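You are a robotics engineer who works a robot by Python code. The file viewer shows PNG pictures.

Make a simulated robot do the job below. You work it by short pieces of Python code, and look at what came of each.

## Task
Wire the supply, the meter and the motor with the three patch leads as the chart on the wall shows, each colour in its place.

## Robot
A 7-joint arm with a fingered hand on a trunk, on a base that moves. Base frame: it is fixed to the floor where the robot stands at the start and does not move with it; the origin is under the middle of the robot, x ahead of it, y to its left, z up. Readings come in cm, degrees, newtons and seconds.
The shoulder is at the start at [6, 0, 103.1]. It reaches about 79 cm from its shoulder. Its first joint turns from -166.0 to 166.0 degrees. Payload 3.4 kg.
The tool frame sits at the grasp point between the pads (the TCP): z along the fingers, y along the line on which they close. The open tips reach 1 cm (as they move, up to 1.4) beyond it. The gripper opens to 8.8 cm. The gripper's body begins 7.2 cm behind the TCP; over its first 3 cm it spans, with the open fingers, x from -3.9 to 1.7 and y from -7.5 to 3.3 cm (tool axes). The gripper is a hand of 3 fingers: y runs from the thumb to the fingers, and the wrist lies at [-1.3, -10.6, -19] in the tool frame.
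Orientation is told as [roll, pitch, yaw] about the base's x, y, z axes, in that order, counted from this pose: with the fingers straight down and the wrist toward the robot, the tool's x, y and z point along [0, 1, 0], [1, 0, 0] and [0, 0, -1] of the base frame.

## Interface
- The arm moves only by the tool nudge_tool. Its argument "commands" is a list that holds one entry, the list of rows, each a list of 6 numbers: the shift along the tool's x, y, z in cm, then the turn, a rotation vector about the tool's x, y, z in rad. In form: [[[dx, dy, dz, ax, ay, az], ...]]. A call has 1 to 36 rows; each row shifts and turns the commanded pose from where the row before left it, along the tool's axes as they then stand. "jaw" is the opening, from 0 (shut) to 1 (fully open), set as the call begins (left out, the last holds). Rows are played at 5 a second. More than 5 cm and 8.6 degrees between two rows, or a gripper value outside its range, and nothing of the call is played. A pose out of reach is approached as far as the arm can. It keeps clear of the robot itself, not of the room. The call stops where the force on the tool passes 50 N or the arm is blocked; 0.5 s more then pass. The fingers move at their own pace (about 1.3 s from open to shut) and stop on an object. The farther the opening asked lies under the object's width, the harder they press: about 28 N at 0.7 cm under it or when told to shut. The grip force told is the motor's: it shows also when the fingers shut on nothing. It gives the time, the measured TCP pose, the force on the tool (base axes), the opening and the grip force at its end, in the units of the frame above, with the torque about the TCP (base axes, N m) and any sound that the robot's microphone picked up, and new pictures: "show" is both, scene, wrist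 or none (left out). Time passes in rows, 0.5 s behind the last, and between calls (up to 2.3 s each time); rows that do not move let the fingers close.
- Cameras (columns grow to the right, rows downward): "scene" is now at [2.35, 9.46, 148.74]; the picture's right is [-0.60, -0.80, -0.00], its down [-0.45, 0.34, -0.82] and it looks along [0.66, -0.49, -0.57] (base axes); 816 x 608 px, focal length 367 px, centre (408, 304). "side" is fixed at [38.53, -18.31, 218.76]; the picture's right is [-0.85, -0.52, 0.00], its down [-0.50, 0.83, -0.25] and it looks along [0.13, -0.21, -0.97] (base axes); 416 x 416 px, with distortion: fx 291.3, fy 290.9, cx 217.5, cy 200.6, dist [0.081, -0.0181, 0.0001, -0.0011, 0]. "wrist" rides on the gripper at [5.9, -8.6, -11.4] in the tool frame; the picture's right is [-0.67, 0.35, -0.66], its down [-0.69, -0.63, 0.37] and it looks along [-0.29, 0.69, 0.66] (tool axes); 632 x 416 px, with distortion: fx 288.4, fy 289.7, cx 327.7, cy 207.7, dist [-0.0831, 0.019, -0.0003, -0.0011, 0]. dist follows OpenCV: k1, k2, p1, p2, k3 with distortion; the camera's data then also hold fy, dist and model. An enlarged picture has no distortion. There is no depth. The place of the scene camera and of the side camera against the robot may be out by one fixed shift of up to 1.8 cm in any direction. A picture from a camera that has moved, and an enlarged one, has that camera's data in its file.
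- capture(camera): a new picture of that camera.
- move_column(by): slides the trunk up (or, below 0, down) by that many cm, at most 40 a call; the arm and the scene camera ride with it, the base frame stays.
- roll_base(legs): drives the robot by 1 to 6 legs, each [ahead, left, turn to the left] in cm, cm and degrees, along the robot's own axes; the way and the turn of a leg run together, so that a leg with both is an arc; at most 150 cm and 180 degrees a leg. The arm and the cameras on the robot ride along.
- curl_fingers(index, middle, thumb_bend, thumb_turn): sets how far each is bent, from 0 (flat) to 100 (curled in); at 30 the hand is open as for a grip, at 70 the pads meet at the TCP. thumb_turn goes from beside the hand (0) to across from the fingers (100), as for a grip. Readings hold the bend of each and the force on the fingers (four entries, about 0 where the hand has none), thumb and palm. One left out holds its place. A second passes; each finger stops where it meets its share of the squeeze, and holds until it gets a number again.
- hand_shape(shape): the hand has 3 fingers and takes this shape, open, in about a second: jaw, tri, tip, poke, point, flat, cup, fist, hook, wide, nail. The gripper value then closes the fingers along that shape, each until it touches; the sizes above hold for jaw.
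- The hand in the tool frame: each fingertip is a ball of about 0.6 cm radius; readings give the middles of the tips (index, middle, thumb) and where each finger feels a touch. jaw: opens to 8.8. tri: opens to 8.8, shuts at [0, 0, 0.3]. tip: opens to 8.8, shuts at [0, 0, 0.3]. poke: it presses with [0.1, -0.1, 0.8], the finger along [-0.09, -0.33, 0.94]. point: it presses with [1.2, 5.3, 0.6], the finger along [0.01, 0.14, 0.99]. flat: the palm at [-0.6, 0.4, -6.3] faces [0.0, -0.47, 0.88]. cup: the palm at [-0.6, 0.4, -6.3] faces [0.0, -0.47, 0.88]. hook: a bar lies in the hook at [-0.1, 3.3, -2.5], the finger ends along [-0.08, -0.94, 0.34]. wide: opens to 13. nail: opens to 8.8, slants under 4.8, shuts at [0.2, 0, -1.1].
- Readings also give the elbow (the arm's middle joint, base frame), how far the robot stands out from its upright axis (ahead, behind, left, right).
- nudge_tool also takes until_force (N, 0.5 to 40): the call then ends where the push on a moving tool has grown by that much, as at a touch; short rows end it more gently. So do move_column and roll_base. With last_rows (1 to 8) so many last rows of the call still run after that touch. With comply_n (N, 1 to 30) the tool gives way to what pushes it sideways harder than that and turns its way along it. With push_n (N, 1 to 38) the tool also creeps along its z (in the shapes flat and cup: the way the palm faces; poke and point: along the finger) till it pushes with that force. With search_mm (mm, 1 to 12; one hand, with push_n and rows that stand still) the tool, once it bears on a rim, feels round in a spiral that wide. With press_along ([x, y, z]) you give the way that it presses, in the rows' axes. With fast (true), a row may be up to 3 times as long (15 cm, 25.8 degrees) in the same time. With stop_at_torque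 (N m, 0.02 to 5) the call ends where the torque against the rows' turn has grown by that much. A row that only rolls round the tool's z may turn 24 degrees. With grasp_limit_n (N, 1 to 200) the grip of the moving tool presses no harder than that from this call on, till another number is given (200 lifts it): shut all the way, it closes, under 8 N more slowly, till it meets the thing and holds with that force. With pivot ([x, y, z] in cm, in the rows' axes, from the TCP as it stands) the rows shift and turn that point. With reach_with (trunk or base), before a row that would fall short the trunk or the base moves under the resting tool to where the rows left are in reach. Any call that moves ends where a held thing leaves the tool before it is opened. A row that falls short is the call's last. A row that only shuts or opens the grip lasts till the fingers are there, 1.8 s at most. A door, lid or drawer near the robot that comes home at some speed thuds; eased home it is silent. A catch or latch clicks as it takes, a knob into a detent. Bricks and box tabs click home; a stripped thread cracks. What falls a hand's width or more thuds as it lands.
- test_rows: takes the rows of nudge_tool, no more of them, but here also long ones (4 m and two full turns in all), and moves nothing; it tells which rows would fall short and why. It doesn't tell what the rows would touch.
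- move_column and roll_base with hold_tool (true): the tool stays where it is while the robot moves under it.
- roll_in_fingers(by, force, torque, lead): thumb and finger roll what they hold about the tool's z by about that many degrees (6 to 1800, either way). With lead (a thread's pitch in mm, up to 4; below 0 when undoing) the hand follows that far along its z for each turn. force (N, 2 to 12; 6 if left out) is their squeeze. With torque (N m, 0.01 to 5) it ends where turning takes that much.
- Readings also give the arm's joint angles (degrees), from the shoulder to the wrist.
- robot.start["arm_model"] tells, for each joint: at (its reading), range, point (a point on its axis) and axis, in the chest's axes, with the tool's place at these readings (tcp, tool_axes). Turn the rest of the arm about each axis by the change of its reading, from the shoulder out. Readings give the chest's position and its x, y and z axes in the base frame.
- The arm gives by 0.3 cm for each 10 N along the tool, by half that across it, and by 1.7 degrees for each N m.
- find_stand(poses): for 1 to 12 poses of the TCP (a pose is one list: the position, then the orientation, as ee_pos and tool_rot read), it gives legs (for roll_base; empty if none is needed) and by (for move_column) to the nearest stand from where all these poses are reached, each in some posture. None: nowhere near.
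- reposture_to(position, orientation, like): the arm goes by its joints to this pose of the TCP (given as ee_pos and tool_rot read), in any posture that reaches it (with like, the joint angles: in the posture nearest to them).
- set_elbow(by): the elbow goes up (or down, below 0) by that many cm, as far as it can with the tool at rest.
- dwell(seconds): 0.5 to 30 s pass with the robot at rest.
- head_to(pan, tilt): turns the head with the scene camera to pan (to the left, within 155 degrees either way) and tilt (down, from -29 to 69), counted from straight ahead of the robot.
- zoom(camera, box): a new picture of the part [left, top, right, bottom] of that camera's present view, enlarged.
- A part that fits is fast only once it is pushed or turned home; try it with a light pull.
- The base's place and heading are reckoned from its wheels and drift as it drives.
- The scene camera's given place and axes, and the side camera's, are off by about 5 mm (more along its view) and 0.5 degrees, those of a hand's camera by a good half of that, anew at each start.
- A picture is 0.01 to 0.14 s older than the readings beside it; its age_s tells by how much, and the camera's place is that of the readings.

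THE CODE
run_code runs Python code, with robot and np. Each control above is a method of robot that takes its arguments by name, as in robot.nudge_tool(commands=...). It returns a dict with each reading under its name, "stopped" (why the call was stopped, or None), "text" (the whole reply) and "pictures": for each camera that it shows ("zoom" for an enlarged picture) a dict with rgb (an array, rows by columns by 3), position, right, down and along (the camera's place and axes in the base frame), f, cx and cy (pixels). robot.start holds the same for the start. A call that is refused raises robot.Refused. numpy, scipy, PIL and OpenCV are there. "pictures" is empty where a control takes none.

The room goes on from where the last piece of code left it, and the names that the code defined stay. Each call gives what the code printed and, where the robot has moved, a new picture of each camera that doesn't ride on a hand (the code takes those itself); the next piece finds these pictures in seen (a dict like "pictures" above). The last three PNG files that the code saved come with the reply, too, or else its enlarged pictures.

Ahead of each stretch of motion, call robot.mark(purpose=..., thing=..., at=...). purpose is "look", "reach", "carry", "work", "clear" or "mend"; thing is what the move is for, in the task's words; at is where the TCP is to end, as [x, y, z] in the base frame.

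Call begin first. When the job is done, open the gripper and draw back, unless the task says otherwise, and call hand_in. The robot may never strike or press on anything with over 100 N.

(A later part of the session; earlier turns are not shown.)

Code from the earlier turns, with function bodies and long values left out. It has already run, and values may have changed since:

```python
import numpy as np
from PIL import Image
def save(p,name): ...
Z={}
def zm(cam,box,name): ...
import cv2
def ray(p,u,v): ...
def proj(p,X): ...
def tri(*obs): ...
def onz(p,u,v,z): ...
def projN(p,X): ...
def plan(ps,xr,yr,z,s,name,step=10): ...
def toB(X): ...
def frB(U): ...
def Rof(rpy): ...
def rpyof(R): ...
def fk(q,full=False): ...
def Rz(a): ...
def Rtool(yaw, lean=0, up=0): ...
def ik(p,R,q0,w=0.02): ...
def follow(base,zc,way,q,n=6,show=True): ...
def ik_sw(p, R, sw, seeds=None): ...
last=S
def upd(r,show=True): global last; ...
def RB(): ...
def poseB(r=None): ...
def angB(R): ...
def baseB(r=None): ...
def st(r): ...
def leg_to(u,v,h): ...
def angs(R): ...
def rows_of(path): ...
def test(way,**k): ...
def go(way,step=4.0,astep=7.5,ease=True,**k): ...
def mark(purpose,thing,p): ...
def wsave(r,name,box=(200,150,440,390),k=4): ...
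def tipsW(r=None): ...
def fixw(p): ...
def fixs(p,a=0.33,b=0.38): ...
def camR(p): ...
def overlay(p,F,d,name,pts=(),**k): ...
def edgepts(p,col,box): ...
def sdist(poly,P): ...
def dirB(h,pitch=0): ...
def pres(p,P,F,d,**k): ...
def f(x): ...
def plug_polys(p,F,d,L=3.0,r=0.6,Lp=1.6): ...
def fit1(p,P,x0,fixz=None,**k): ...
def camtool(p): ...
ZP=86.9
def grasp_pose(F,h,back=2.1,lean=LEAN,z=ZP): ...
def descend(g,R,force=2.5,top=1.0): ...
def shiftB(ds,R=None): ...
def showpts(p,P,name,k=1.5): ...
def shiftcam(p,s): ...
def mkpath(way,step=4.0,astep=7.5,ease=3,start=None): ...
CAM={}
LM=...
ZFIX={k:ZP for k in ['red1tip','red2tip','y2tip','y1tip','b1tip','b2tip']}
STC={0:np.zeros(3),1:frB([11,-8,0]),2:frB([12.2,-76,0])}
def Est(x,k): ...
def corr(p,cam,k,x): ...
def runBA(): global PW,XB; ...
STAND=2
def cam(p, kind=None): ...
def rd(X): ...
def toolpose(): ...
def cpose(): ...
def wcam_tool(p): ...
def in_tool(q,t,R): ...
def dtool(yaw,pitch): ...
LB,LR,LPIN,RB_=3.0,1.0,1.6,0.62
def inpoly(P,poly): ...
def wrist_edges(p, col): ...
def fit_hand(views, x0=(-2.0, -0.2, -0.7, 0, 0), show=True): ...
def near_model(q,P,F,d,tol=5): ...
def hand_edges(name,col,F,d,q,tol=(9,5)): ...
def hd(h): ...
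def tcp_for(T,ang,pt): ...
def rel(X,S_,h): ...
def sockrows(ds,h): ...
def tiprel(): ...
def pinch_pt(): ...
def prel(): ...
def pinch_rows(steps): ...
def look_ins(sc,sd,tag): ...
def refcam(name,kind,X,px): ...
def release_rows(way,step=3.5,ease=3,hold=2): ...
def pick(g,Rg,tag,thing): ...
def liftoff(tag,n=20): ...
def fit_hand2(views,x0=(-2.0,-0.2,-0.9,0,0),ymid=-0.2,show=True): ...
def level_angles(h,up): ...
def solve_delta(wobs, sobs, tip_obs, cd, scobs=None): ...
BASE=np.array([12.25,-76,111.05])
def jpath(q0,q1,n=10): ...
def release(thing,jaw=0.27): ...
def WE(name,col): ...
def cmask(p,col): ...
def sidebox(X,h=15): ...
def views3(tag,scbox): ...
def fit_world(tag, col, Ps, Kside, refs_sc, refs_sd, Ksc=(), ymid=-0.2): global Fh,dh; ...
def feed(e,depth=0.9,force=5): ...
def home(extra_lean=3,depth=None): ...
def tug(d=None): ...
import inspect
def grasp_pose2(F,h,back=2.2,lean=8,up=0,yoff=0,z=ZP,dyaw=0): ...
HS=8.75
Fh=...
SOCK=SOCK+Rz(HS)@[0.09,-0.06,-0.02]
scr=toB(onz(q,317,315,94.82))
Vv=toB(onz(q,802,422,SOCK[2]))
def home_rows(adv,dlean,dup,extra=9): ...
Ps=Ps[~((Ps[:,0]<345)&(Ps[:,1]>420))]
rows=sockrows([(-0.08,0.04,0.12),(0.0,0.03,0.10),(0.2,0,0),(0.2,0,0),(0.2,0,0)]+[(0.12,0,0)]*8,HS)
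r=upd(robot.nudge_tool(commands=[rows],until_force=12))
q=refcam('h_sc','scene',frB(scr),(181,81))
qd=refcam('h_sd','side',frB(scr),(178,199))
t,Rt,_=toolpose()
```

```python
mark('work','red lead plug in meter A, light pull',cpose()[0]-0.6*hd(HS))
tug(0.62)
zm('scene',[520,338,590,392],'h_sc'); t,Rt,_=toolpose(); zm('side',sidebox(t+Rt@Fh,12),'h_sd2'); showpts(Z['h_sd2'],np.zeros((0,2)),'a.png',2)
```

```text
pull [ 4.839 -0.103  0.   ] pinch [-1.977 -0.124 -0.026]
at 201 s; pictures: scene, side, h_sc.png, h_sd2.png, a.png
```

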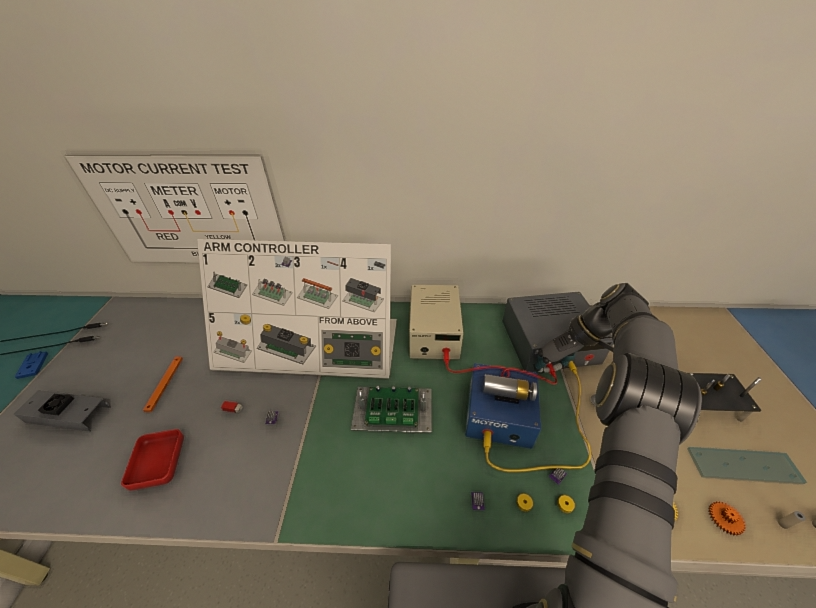

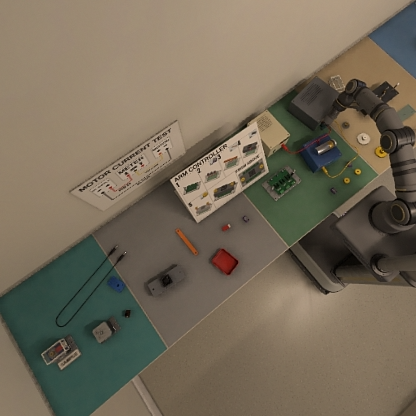

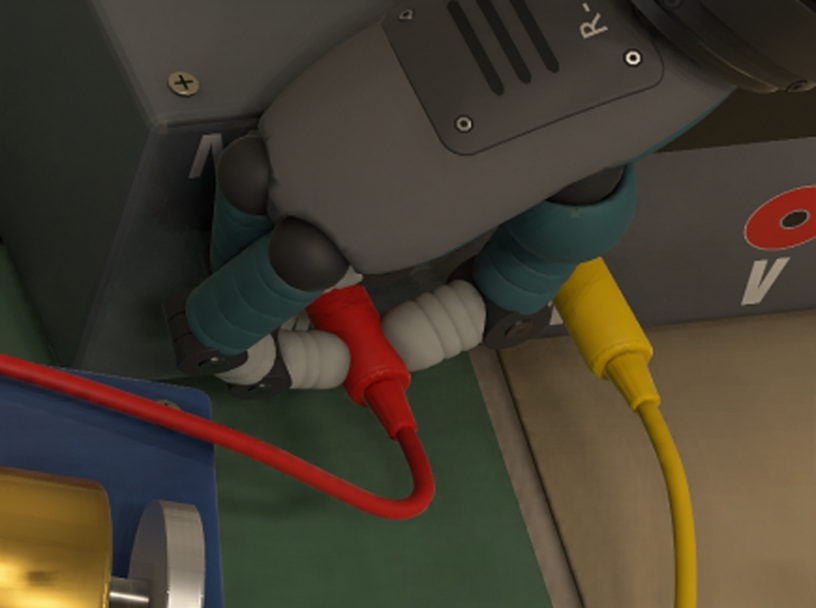

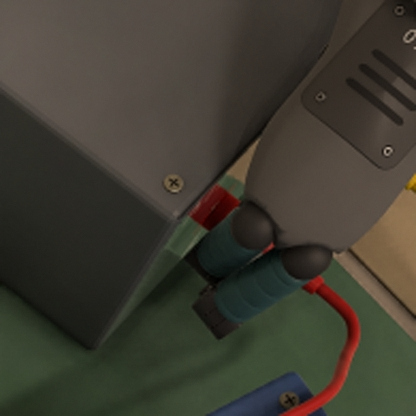

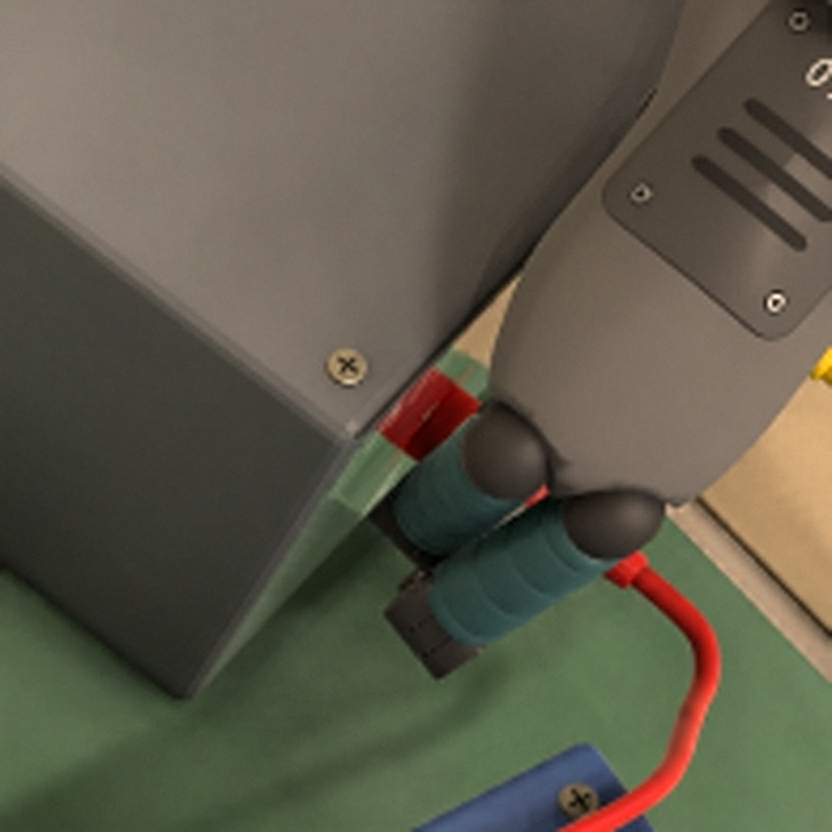

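```python
zm('side',[40,235,150,345],'b_sd9')
showpts(Z['b_sd9'],np.zeros((0,2)),'a.png',2)
zm('scene',[0,300,130,397],'b_sc9')
print(STC,CAM,STAND); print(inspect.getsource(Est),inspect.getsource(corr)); print(XB[21:21+3*(len(STC)-1)])
print({k:len(v) for k,v in LM.items()}); print(ZFIX); print(rd(PW['b1tip']),rd(PW['b2tip']))
```

```text
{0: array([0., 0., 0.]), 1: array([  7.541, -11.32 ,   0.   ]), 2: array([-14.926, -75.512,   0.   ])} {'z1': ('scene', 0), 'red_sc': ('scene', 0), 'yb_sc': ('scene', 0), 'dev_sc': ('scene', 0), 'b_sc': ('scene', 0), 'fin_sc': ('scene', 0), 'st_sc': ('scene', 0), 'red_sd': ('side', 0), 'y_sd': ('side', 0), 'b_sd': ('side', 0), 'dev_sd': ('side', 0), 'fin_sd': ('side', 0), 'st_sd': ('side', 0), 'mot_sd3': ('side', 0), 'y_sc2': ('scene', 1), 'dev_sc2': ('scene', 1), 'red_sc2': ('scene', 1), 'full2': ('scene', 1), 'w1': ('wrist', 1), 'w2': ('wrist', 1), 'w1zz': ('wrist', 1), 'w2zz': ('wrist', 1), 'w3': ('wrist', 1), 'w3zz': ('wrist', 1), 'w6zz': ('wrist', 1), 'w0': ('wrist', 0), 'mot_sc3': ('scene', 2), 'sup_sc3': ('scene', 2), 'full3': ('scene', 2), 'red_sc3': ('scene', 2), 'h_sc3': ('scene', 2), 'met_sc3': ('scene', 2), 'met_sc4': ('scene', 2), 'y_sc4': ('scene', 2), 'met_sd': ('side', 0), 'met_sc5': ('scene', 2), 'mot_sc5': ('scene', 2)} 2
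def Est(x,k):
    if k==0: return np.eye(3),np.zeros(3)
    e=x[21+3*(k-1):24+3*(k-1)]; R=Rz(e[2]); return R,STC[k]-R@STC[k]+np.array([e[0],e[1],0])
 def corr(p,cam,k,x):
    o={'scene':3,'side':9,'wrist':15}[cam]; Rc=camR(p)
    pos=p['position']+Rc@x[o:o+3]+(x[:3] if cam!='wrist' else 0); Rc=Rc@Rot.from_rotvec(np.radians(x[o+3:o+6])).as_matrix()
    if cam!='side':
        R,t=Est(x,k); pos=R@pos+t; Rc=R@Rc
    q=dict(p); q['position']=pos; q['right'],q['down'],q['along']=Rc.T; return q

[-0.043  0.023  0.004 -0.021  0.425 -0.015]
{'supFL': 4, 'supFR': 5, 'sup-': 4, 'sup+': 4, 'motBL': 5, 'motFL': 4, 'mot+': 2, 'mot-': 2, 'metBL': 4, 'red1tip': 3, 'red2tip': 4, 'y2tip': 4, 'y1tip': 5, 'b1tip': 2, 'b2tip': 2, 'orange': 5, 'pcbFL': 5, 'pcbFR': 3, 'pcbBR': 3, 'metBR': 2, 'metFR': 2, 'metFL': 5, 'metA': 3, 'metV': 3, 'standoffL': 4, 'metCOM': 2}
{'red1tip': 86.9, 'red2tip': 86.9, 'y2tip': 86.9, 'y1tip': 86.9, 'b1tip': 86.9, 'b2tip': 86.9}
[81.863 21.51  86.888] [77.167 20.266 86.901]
at 201 s; pictures: b_sd9.png, a.png, b_sc9.png
```

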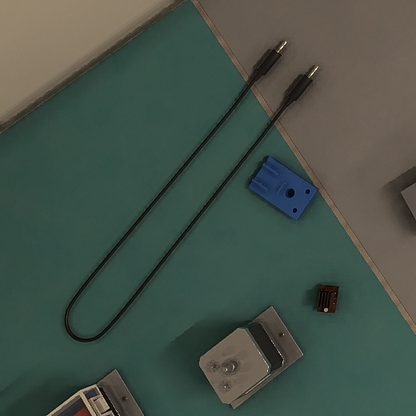

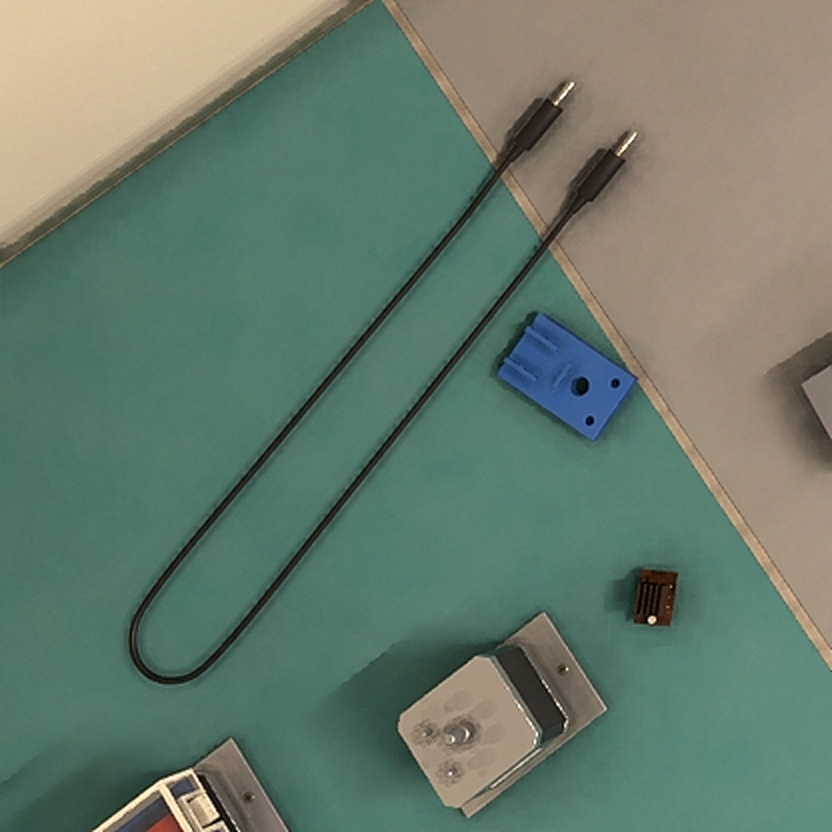

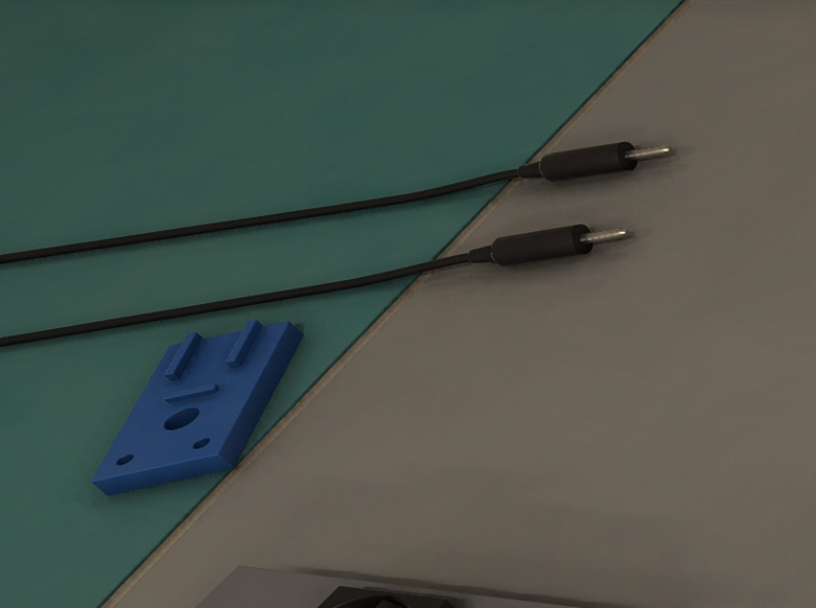

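```python
cd=cam('b_sd9','side')
pts=np.array([(509,157),(440,245),(330,378),(220,512),(160,583),(138,618),(133,645),(142,669),(168,681),(196,672),(225,645),(330,517),(440,380),(520,278),(574,209)])/2
C=np.array([toB(onz(cd,*p,86.5)) for p in pts]); print(C.round(1)); print('cable',np.linalg.norm(np.diff(C,axis=0),axis=1).sum())
for nm,p,z in (('br1',(540,315),86.9),('br2',(497,372),86.9),('br3',(594,440),86.9),('br4',(637,380),86.9),('b1',(572,83),86.9),('b1r',(509,157),86.9),('b2',(634,132),86.9),('b2r',(574,209),86.9),('brown',(655,598),87.5),('stepper',(470,730),91)):
    print(nm,toB(onz(cd,p[0]/2,p[1]/2,z)).round(1))
b=(12.25,2.0)
gk=np.array([80.8,25.2,85.85])
qs_=ik_sw(gk-np.array([*b,111.05]),Rtool(16,8,0),10); print([x.round(0) for x in qs_])
way=[(gk,(16,8,0)),((80,26,100),(16,4,10)),((78,26,120),(18,2,35)),((75,25,140),(20,0,62)),((70,23,158),(22,0,85)),((62,23,168),(25,0,95)),((46,31,168),(45,0,92))]
q=follow(b,111.05,way,qs_[0])
```

```text
[[80.7 26.8 86.5]
 [78.9 32.7 86.5]
 [76.5 41.5 86.5]
 [74.2 50.2 86.5]
 [73.  54.8 86.5]
 [72.2 56.6 86.5]
 [71.2 57.6 86.5]
 [69.8 57.8 86.5]
 [68.4 57.  86.5]
 [67.8 55.6 86.5]
 [68.  53.6 86.5]
 [70.2 45.5 86.5]
 [72.6 36.7 86.5]
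 [74.5 30.1 86.5]
 [75.8 25.5 86.5]]
cable 68.13995919236466
br1 [72.  30.2 86.9]
br2 [70.9 33.8 86.9]
br3 [64.4 31.5 86.9]
br4 [65.6 27.8 86.9]
b1 [81.9 21.5 86.9]
b1r [80.5 26.7 86.9]
b2 [77.3 20.3 86.9]
b2r [75.7 25.4 86.9]
brown [55.3 33.3 87.5]
stepper [55.5 43.6 91. ]
[array([-19.,  78.,  10.,  35., -33.,  34.,  21.])]
[80.8  25.2  85.85] [16.  8.  0.] err 0.00 q [-19.  78.  10.  35. -33.  34.  21.] elb [ 43.  11. 113.] wr [ 70.  24. 105.]
[ 80.  26. 100.] [16.  4. 10.] err 0.00 q [-18.  51.   9.  61. -33.  25.  28.] elb [ 39.   9. 125.] wr [ 67.  22. 117.]
[ 78.  26. 120.] [18.  2. 35.] err 0.00 q [-29.  24.  -8.  80. -39.   6.  42.] elb [ 31.   8. 133.] wr [ 60.  19. 130.]
[ 75.  25. 140.] [20.  0. 62.] err 0.00 q [-59.  15. -46.  79. -26. -10.  37.] elb [ 25.   8. 136.] wr [ 55.  16. 140.]
[ 70.  23. 158.] [22.  0. 85.] err 0.00 q [-61.  13. -52.  63. -19. -16.  34.] elb [ 25.   8. 136.] wr [ 52.  14. 149.]
[ 62.  23. 168.] [25.  0. 95.] err 0.00 q [-67.   7. -53.  54. -17. -12.  28.] elb [ 23.   6. 137.] wr [ 46.  14. 156.]
[ 46.  31. 168.] [45.  0. 92.] err 0.00 q [-58. -14.  -9.  71.  15.  -7. -20.] elb [ 17.  -1. 137.] wr [ 34.  17. 157.]
at 201 s; pictures: none, as the robot has not moved
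```

```python
p,R=cpose(); a=angs(R); print(p,a)
q0=np.array(last['joint angles'])
way=[(p,a),((66.3,-89.8,101),(98,6,-5)),((65,-82,106),(60,7,-2)),((64,-72,106),(17,8,0))]
q1=follow(BASE[:2],BASE[2],way,q0,n=10)
gk=np.array([76.1,23.9,85.85])
q2=follow((12.25,2),111.05,[((64,6,106),(17,8,0)),((75,22,94),(17,8,0)),(gk,(17,8,0))],q1)
lift=[(gk,(17,8,0)),((76.5,24,100),(17,5,5)),((76,23.5,120),(17,2,30)),((73,21,140),(18,0,60)),((68,18,157),(20,0,85)),((61,18,168),(22,0,97)),((46,30,169),(45,0,95))]
q3=follow((12.25,2),111.05,lift,q2,n=10)
for sw in (0,15,30):
    for x in ik_sw(np.array([64,-72,106])-BASE,Rtool(17,8,0),sw): print(sw,x.round(0),(fk(x,True)[2][3]+BASE).round(0))
```

```text
[ 67.819 -89.933  88.589] [100.06    6.942  -4.636]
[ 67.819 -89.933  88.589] [100.06    6.942  -4.636] err 0.00 q [  26.   67.    3.   47.   27.   82. -135.] elb [ 41. -87. 118.] wr [ 68. -99. 108.]
[ 66.3 -89.8 101. ] [98.  6. -5.] err 0.00 q [  26.   51.    3.   52.   27.   91. -128.] elb [ 39. -86. 125.] wr [ 67. -99. 121.]
[ 65. -82. 106.] [60.  7. -2.] err 0.00 q [ 20.  22.   1.  90.  38.  60. -99.] elb [ 31. -80. 134.] wr [ 59. -90. 125.]
[ 64. -72. 106.] [17.  8.  0.] err 0.00 q [ -7.   6.  -3. 112.   5.  24. -20.] elb [ 25. -75. 137.] wr [ 53. -74. 125.]
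[ 64.   6. 106.] [17.  8.  0.] err 0.00 q [ -7.   6.  -3. 112.   5.  24. -20.] elb [ 25.   3. 137.] wr [ 53.   4. 125.]
[75. 22. 94.] [17.  8.  0.] err 0.00 q [-30.  47. -12.  75.  -5.  22.   8.] elb [ 37.  12. 126.] wr [ 64.  20. 113.]
[76.1  23.9  85.85] [17.  8.  0.] err 0.00 q [-31.  62. -14.  66.  -4.  17.  12.] elb [ 40.  14. 120.] wr [ 66.  22. 105.]
[76.1  23.9  85.85] [17.  8.  0.] err 0.00 q [-31.  62. -14.  66.  -4.  17.  12.] elb [ 40.  14. 120.] wr [ 66.  22. 105.]
[ 76.5  24.  100. ] [17.  5.  5.] err 0.00 q [-29.  44. -11.  71.  -3.  24.   8.] elb [ 37.  11. 128.] wr [ 65.  21. 118.]
[ 76.   23.5 120. ] [17.  2. 30.] err 0.00 q [-33.  20. -16.  83.  -6.  11.  10.] elb [ 29.   8. 134.] wr [ 58.  17. 131.]
[ 73.  21. 140.] [18.  0. 60.] err 0.00 q [-41.   4. -25.  86. -10.  -7.  12.] elb [ 23.   4. 137.] wr [ 53.  13. 140.]
[ 68.  18. 157.] [20.  0. 85.] err 0.00 q [-40.  -1. -26.  76. -15. -18.  17.] elb [ 21.   3. 137.] wr [ 50.  10. 148.]
[ 61.  18. 168.] [22.  0. 97.] err 0.00 q [-42.  -2. -23.  63. -12. -16.  13.] elb [ 21.   2. 137.] wr [ 45.  10. 155.]
[ 46.  30. 169.] [45.  0. 95.] err 0.00 q [-48. -14.  -4.  71.  -7.  -9.   6.] elb [ 17.  -0. 137.] wr [ 34.  16. 157.]
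0 [ -4.   6.  -0. 112.   4.  24. -19.] [ 25. -76. 137.]
15 [ 60.  15.  69. 112. -29.  27.   7.] [ 25. -81. 136.]
30 [ 68.  28.  84. 112. -53.  34.  24.] [ 26. -86. 134.]
at 201 s; pictures: none, as the robot has not moved
```

```python
def release_go(thing,way,jaw=0.23,ease=(1,3),back=0.2,**k):
    p,R=cpose(); F=(Rz(-HS)@toB(last['force']))[0]
    p1=p+max(0,F)/30*hd(HS); up=np.array([0,0,1.])
    path=[(p,R),(p1,R),(p1,R),(p1+0.9*up,R),(p1+2.7*up-back*hd(HS),R)]
    path+=mkpath(way,ease=ease,start=path[-1])[1:]
    rows=rows_of(path); assert len(rows)<=36
    mark('clear',thing,path[-1][0])
    return upd(robot.nudge_tool(commands=[rows],jaw=jaw,grasp_limit_n=5,**k))
r=release_go('red lead',[((66.7,-89.8,100),(99,6,-5)),((65.3,-83,105.5),(62,7,-2)),((64,-72,106),(17,8,0))],back=0.35)
zm('scene',[520,338,590,392],'h_sc')
zm('side',[265,85,365,185],'dev_sd9'); showpts(Z['dev_sd9'],np.zeros((0,2)),'a.png',2)
```

```text
t 205.1 stop None | B [ 63.718 -71.856 105.89 ] xaxis [-0.29   0.947 -0.139] zaxis [ 0.041 -0.133 -0.99 ] | F(B) [ 0.761 -0.039 -0.1  ] gap 2.04 gf 0.2
   q [-5.3, 5.9, -1.3, 112.1, 3.9, 24.3, -18.6] elb [ 24.186 -75.669 136.49 ] chest [ 12.172 -76.253 110.82 ] 0.0028849689324204064
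at 205 s; pictures: scene, side, h_sc.png, dev_sd9.png, a.png
```

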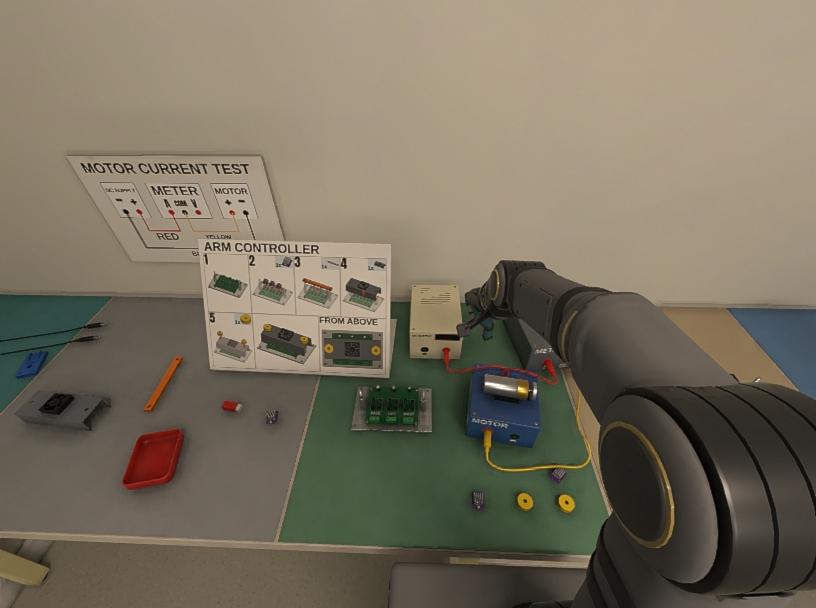

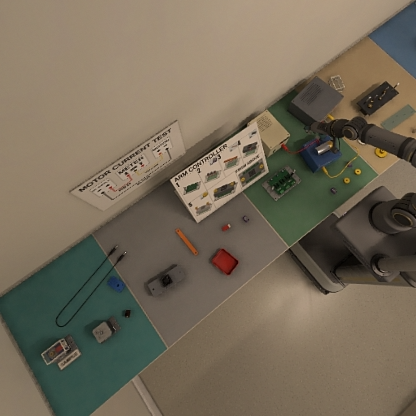

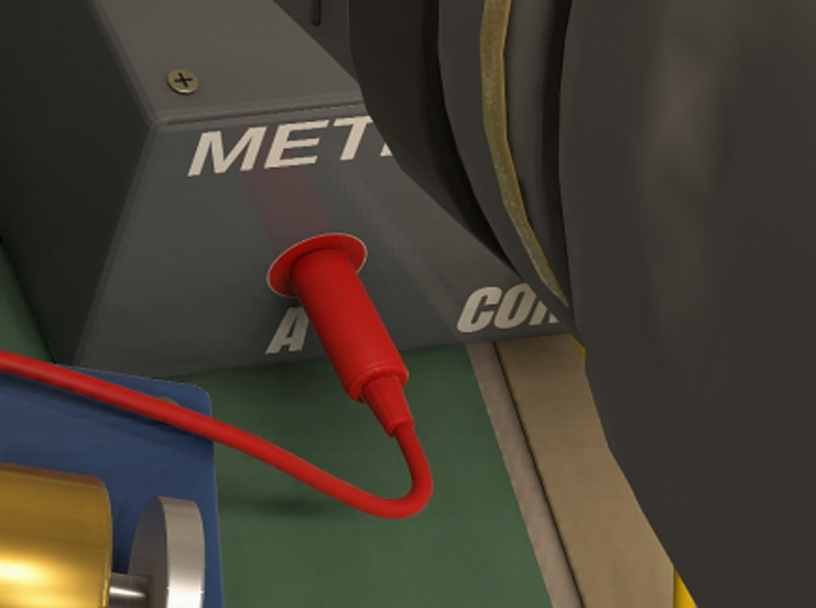

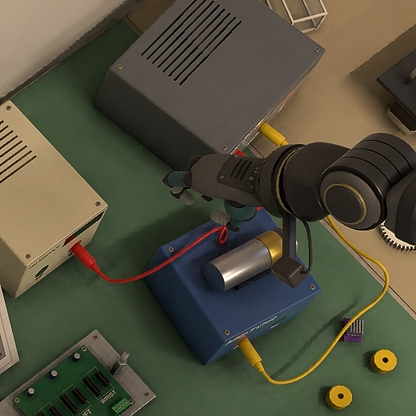

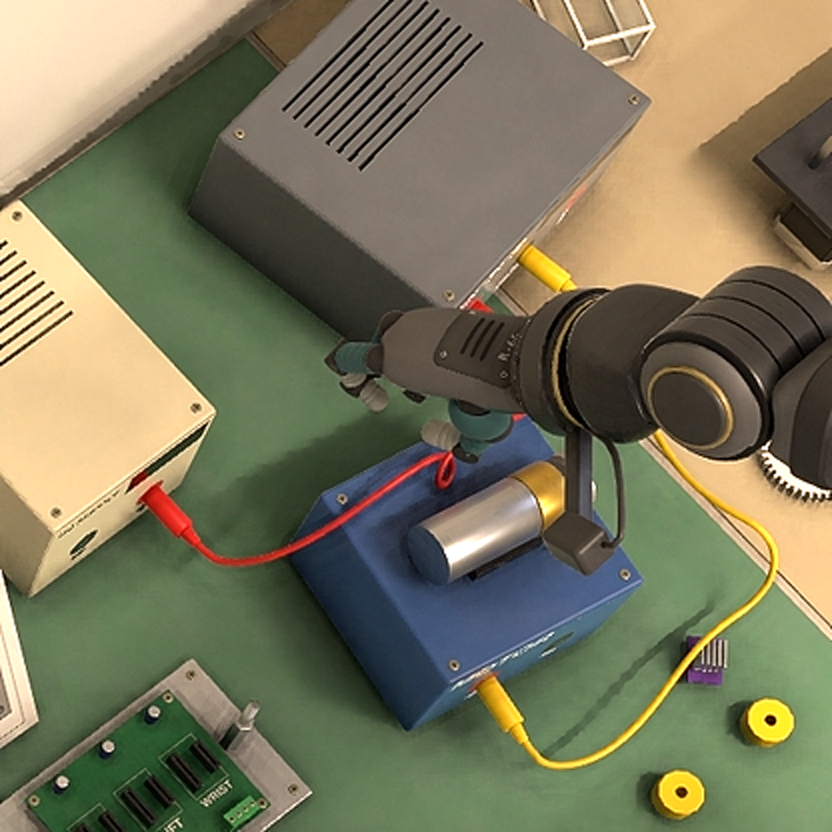

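```python
zm('scene',[455,400,585,520],'small_sc9')
leg=leg_to(12.25,4.0,0); print(leg)
mark('reach','black lead',np.array([64,7,106]))
r=upd(robot.roll_base(legs=[leg])); print(r['robot x, y, heading'],r.get('sound'))
```

```text
[0.08198717852730222, 80.2534569261554, -0.0028849689324204064]
t 209.4 stop None | B [ 63.502   6.751 105.81 ] xaxis [-0.291  0.947 -0.139] zaxis [ 0.043 -0.133 -0.99 ] | F(B) [-0.712  0.483 -0.9  ] gap 2.04 gf 0.0
   q [-5.3, 5.9, -1.3, 112.2, 3.9, 24.2, -18.7] elb [ 24.27    2.645 136.42 ] chest [ 11.893   2.235 110.96 ] 0.10616770900829664
[11.5, -1.98, -20.1] None
at 209 s; pictures: scene, side, small_sc9.png
```

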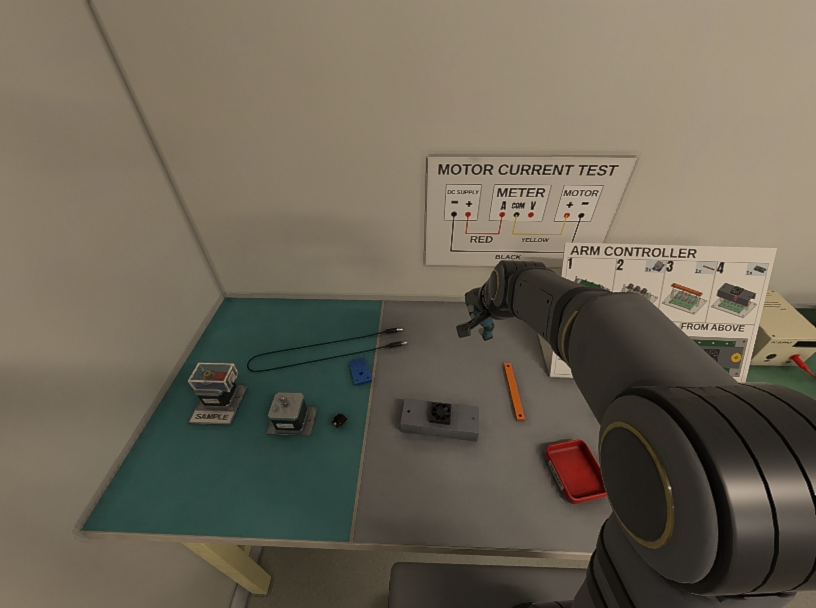

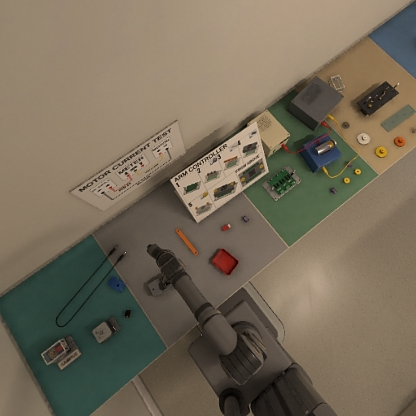

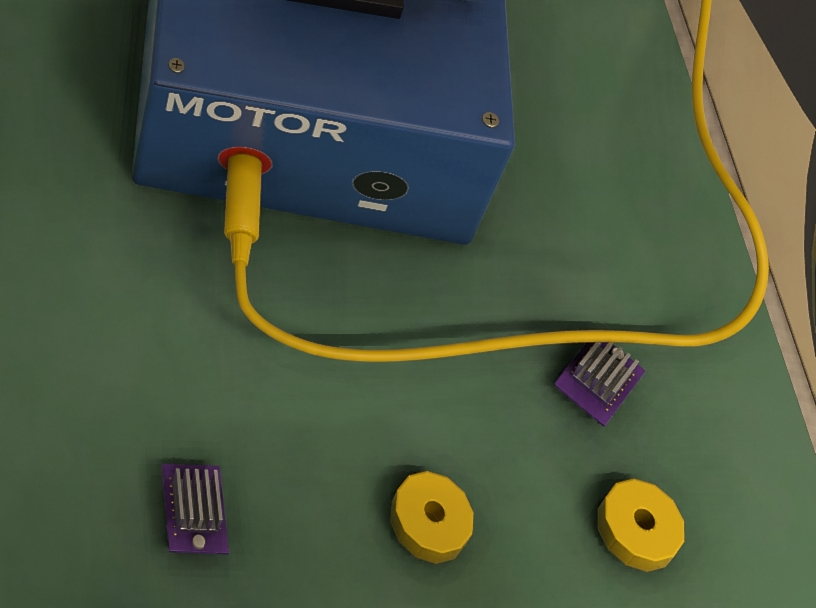

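```python
zm('scene',[365,315,425,360],'b_sc10'); showpts(Z['b_sc10'],np.zeros((0,2)),'a.png',1)
zm('scene',[425,150,640,270],'chart')
zm('side',[100,238,135,273],'b_sd10')
```

```text
at 209 s; pictures: a.png, chart.png, b_sd10.png
```

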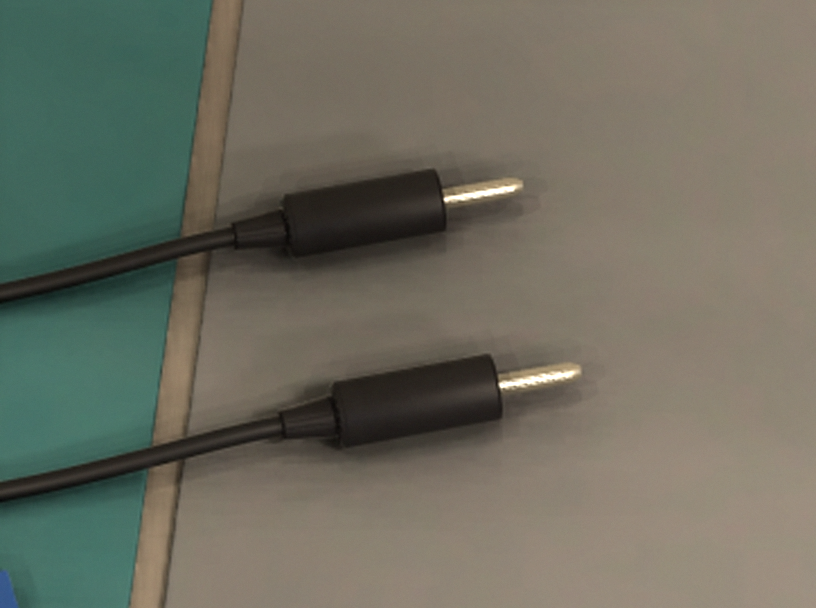

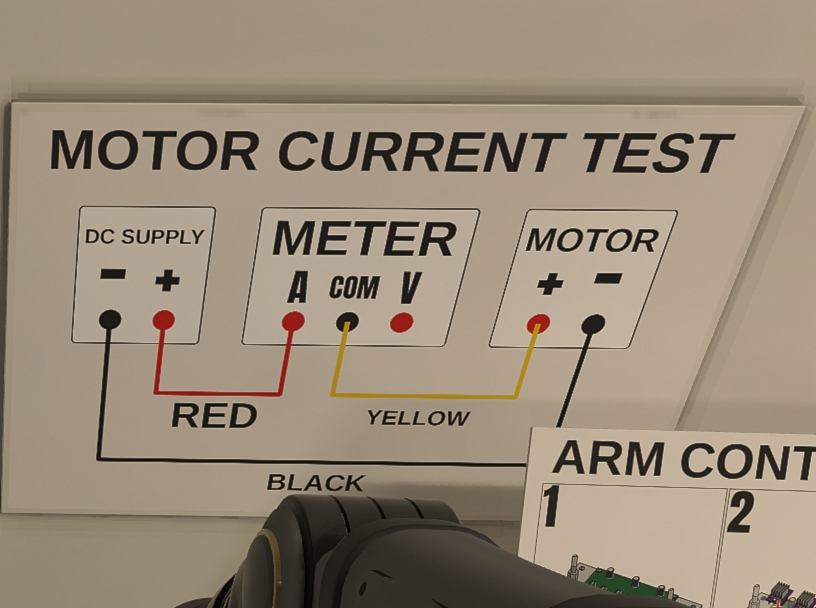

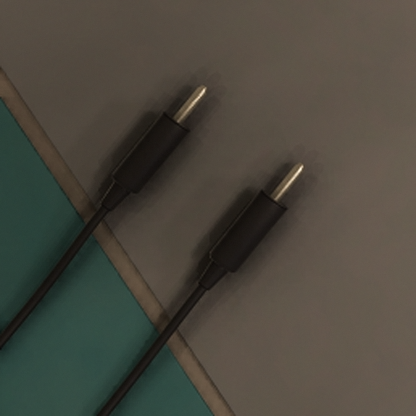

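```python
cs=cam('b_sc10','scene'); cd=cam('b_sd10','side')
K={}
for nm,a,b in [('b2tip',(582,371),(302,164)),('b2front',(498,384),(274,200)),('b2rel',(281,425),(204,284)),('b1tip',(523,184),(205,87)),('b1rel',(234,236),(103,207))]:
    K[nm]=toB(onz(cs,*a,ZP)); D=toB(onz(cd,*b,ZP)); print(nm,K[nm],D,K[nm]-D)
d=K['b2tip']-K['b2rel']; h=np.degrees(np.arctan2(d[1],d[0])); print(h,np.linalg.norm(d))
PL=np.r_[K['b2front'][:2],ZP,h]
print('lateral gap',rel(K['b1tip'],K['b2tip'],h))
BASE=np.array([11.9,2.23,111.05])
g,Rg=grasp_pose2(PL[:2],PL[3],back=2.2,lean=8,up=0,yoff=0.0); print(g,angs(Rg))
A=tuple(angs(Rg))
way=[((72.5,19.5,98),A),(g+[0,0,4.0],A)]
p,R=cpose(); follow(BASE[:2],BASE[2],[(p,angs(R))]+way+[(g,A)],np.array(last['joint angles']))
```

```text
b2tip [76.723 20.456 86.9  ] [77.22  20.191 86.9  ] [-0.497  0.264  0.   ]
b2front [76.368 21.983 86.9  ] [76.76  21.753 86.9  ] [-0.392  0.23   0.   ]
b2rel [75.279 25.88  86.9  ] [75.804 25.501 86.9  ] [-0.525  0.379  0.   ]
b1tip [81.449 21.742 86.9  ] [81.876 21.462 86.9  ] [-0.427  0.28   0.   ]
b1rel [79.957 27.139 86.9  ] [80.504 26.908 86.9  ] [-0.547  0.231  0.   ]
-75.08743660007264 5.613192355396989
lateral gap [-0.027  4.897  0.   ]
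[75.877 23.824 85.881] [14.913  8.    -0.   ]
[ 63.497   6.64  105.817] [17.154  8.006  0.114] err 0.00 q [ -5.   6.  -1. 113.   4.  24. -19.] elb [ 24.   3. 137.] wr [ 53.   5. 125.]
[72.5 19.5 98. ] [14.913  8.    -0.   ] err 0.00 q [-28.  37. -11.  84.  -9.  23.  11.] elb [ 35.  10. 130.] wr [ 62.  18. 117.]
[75.877 23.824 89.881] [14.913  8.    -0.   ] err 0.00 q [-30.  56. -12.  67.  -9.  22.  17.] elb [ 39.  14. 123.] wr [ 65.  22. 109.]
[75.877 23.824 85.881] [14.913  8.    -0.   ] err 0.00 q [-31.  62. -13.  66.  -9.  18.  18.] elb [ 39.  14. 120.] wr [ 65.  22. 105.]
at 209 s; pictures: none, as the robot has not moved
```

```python
mark('reach','black lead, near plug',g)
r=go(way,show='wrist'); wsave(r,'w50'); print(r['fingertips'],r['finger_gap'])
zm('wrist',[225,200,345,320],'w50z'); showpts(Z['w50z'],np.zeros((0,2)),'a.png',1)
```

```text
t 212.0 stop None | B [76.013 23.833 90.04 ] xaxis [-0.255  0.956 -0.146] zaxis [ 0.036 -0.142 -0.989] | F(B) [ 0.355  0.771 -0.1  ] gap 2.04 gf 0.0
   q [-28.6, 56.0, -9.6, 66.8, -13.8, 22.7, 19.3] elb [ 38.744  13.266 122.77 ] chest [ 11.869   2.301 110.92 ] 0.10616770900829664
   rows 9 target [75.877 23.824 89.881] ang [14.901  8.4   -0.1  ]
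[[0.17, 1.67, -1.0], [-0.69, -0.43, -3.95], [0.19, -1.73, -1.05]] 2.04
at 212 s; pictures: scene, side, w50.png, w50z.png, a.png
```

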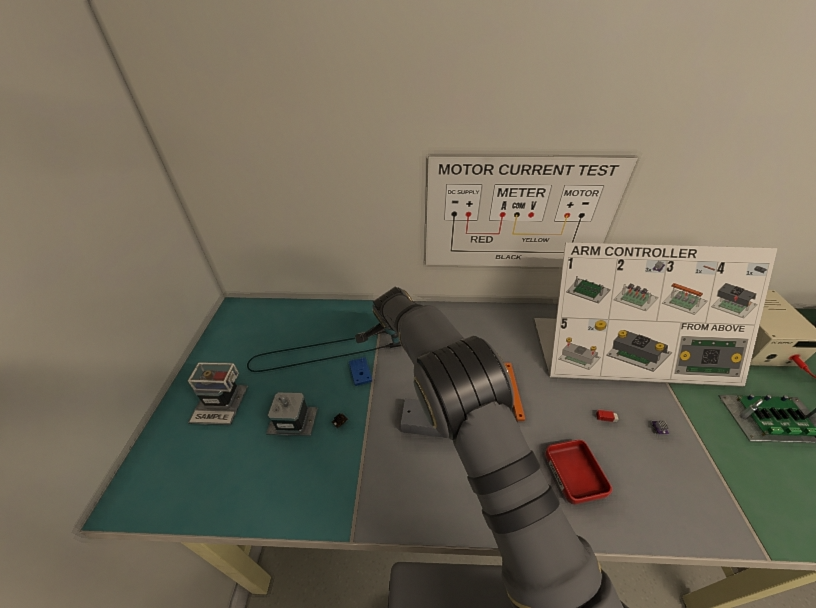

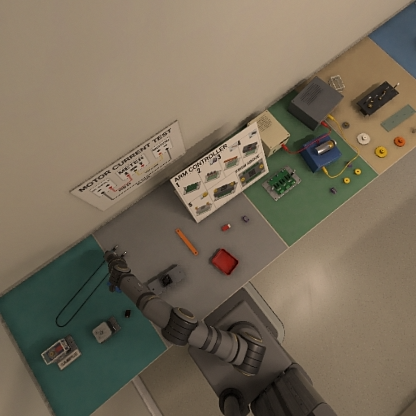

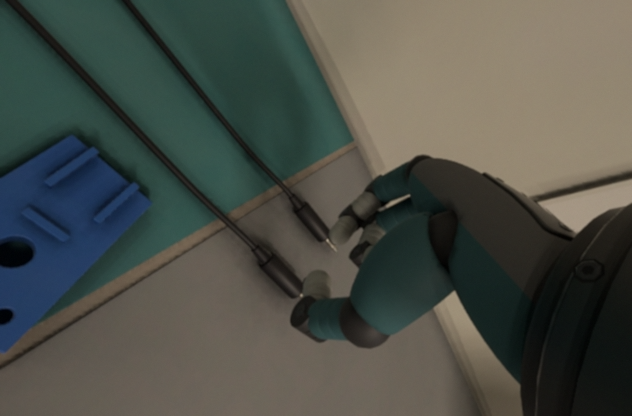

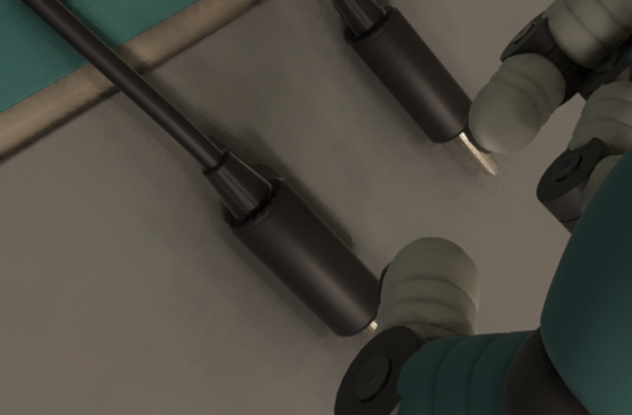

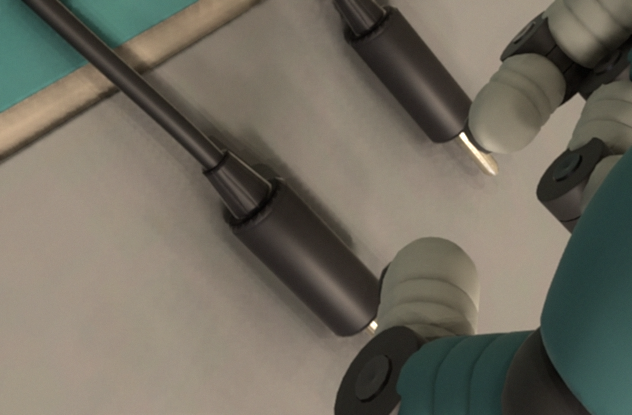

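```python
from scipy.ndimage import map_coordinates
def outline(q,F,d,n=140):
    pl=plug_polys(q,F,d,L=LB,r=RB_); H,W=q['rgb'].shape[:2]; S=4
    m=np.zeros((H*S,W*S),np.uint8)
    for k in (0,1): cv2.fillConvexPoly(m,np.round((pl[k]+0.5)*S-0.5).astype(np.int32),1)
    cs,_=cv2.findContours(m,cv2.RETR_EXTERNAL,cv2.CHAIN_APPROX_NONE); c=max(cs,key=len)[:,0].astype(float)
    t=np.roll(c,-8,0)-np.roll(c,8,0); t/=np.linalg.norm(t,axis=1)[:,None]+1e-9; nr=np.c_[-t[:,1],t[:,0]]
    if np.mean(np.sum(nr*(c-c.mean(0)),1))<0: nr=-nr
    i=np.linspace(0,len(c)-1,n).astype(int); return (c[i]+0.5)/S-0.5,nr[i]
def snap(q,F,d,rng=8,thr=2.0,n=140):
    c,nr=outline(q,F,d,n); im=cv2.GaussianBlur(q['rgb'].astype(np.float32),(0,0),1.0); s=np.arange(-rng,rng+0.01,0.5); out=[]
    for p,v in zip(c,nr):
        X=p+s[:,None]*v; prof=np.stack([map_coordinates(im[...,k],[X[:,1],X[:,0]],order=1,mode='nearest') for k in range(3)],1)
        G=np.gradient(prof,0.5,axis=0); gr=G[:,1]+0.5*np.abs(G[:,1]-G[:,2])+0.3*np.abs(G[:,0]-G[:,1]); j=np.argmax(gr*np.exp(-0.5*(s/rng)**2))
        if gr[j]>thr and 0<j<len(s)-1: out.append(X[j])
    return np.array(out)
q=cam('w50z','wrist'); x=PL.copy()
for rng in (14,8,5):
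    P=snap(q,frB([x[0],x[1],ZP]),dirB(x[3]),rng); P=P[(P[:,0]<372)&~((P[:,0]<228)&(P[:,1]<170))]
    x,e=fit1(q,P,x,fixz=ZP,r=RB_,L=LB); print(x,e,len(P))
im=overlay(q,frB([x[0],x[1],ZP]),dirB(x[3]),None,L=LB,r=RB_)
for a in P.astype(int): im[a[1],a[0]]=(255,0,255)
Image.fromarray(cv2.resize(im,None,fx=1.5,fy=1.5)).save('a.png'); print(PL)
```

```text
[ 76.329  22.071  86.9   -74.503] 1.0841184101568722 113
[ 76.328  22.07   86.9   -74.483] 1.1492973038197078 111
[ 76.319  22.08   86.9   -74.623] 0.9739763711011413 109
[ 76.368  21.983  86.9   -75.087]
at 212 s; pictures: a.png
```

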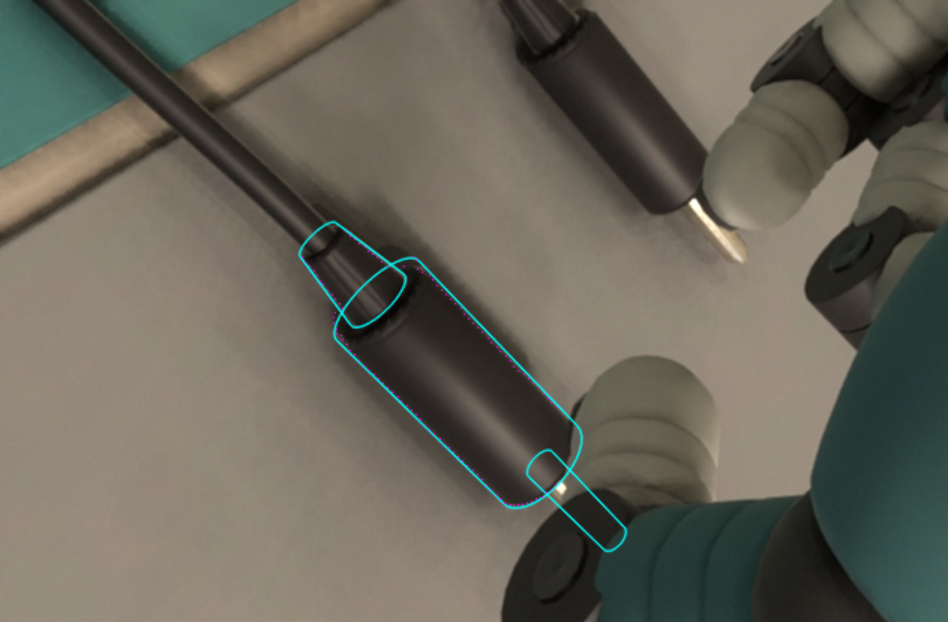

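```python
PL=np.array([76.335,22.04,ZP,-74.8])
g,Rg=grasp_pose2(PL[:2],PL[3],back=2.25,lean=10,up=-1,yoff=-0.03)
mark('reach','black lead, near plug',g)
r=pick(g,Rg,'w51','black lead')
```

```text
t 215.1 stop stopped in row 9: the force on the tool changed by as much as was asked; the commanded pose now lies on the row's line, as far along as the tool got | B [75.672 23.803 85.84 ] xaxis [-0.254  0.952 -0.168] zaxis [ 0.03  -0.166 -0.986] | F(B) [-0.281 -0.104  1.1  ] gap 2.04 gf 0.0
   q [-30.3, 62.0, -11.7, 64.4, -14.4, 20.8, 21.7] elb [ 39.529  13.738 120.01 ] chest [ 11.86    2.297 110.91 ] 0.10616770900829664
[75.762 23.83  85.865] [0.5, 0.1, 0.0, 0.0, 0.0, 0.0] [[0.49, 1.35, -0.33], None, None]
t 217.2 stop None | B [75.682 23.775 85.71 ] xaxis [-0.254  0.952 -0.168] zaxis [ 0.03  -0.166 -0.986] | F(B) [ 1.205 -0.087  2.6  ] gap 0.77 gf 4.6
   q [-30.4, 62.0, -11.8, 64.5, -14.4, 20.5, 21.8] elb [ 39.529  13.738 120.01 ] chest [ 11.847   2.303 110.92 ] 0.10616770900829664
[6.7, 0.0, 0.0, 0.0, 4.6, 0.0] [[0.26, 0.76, -1.1], [-0.75, -0.34, -4.84], [0.19, -1.28, -1.11]] [[0.39, 0.46, -0.87], None, [0.16, -0.71, -1.2]]
at 217 s; pictures: scene, side, w51a.png
```

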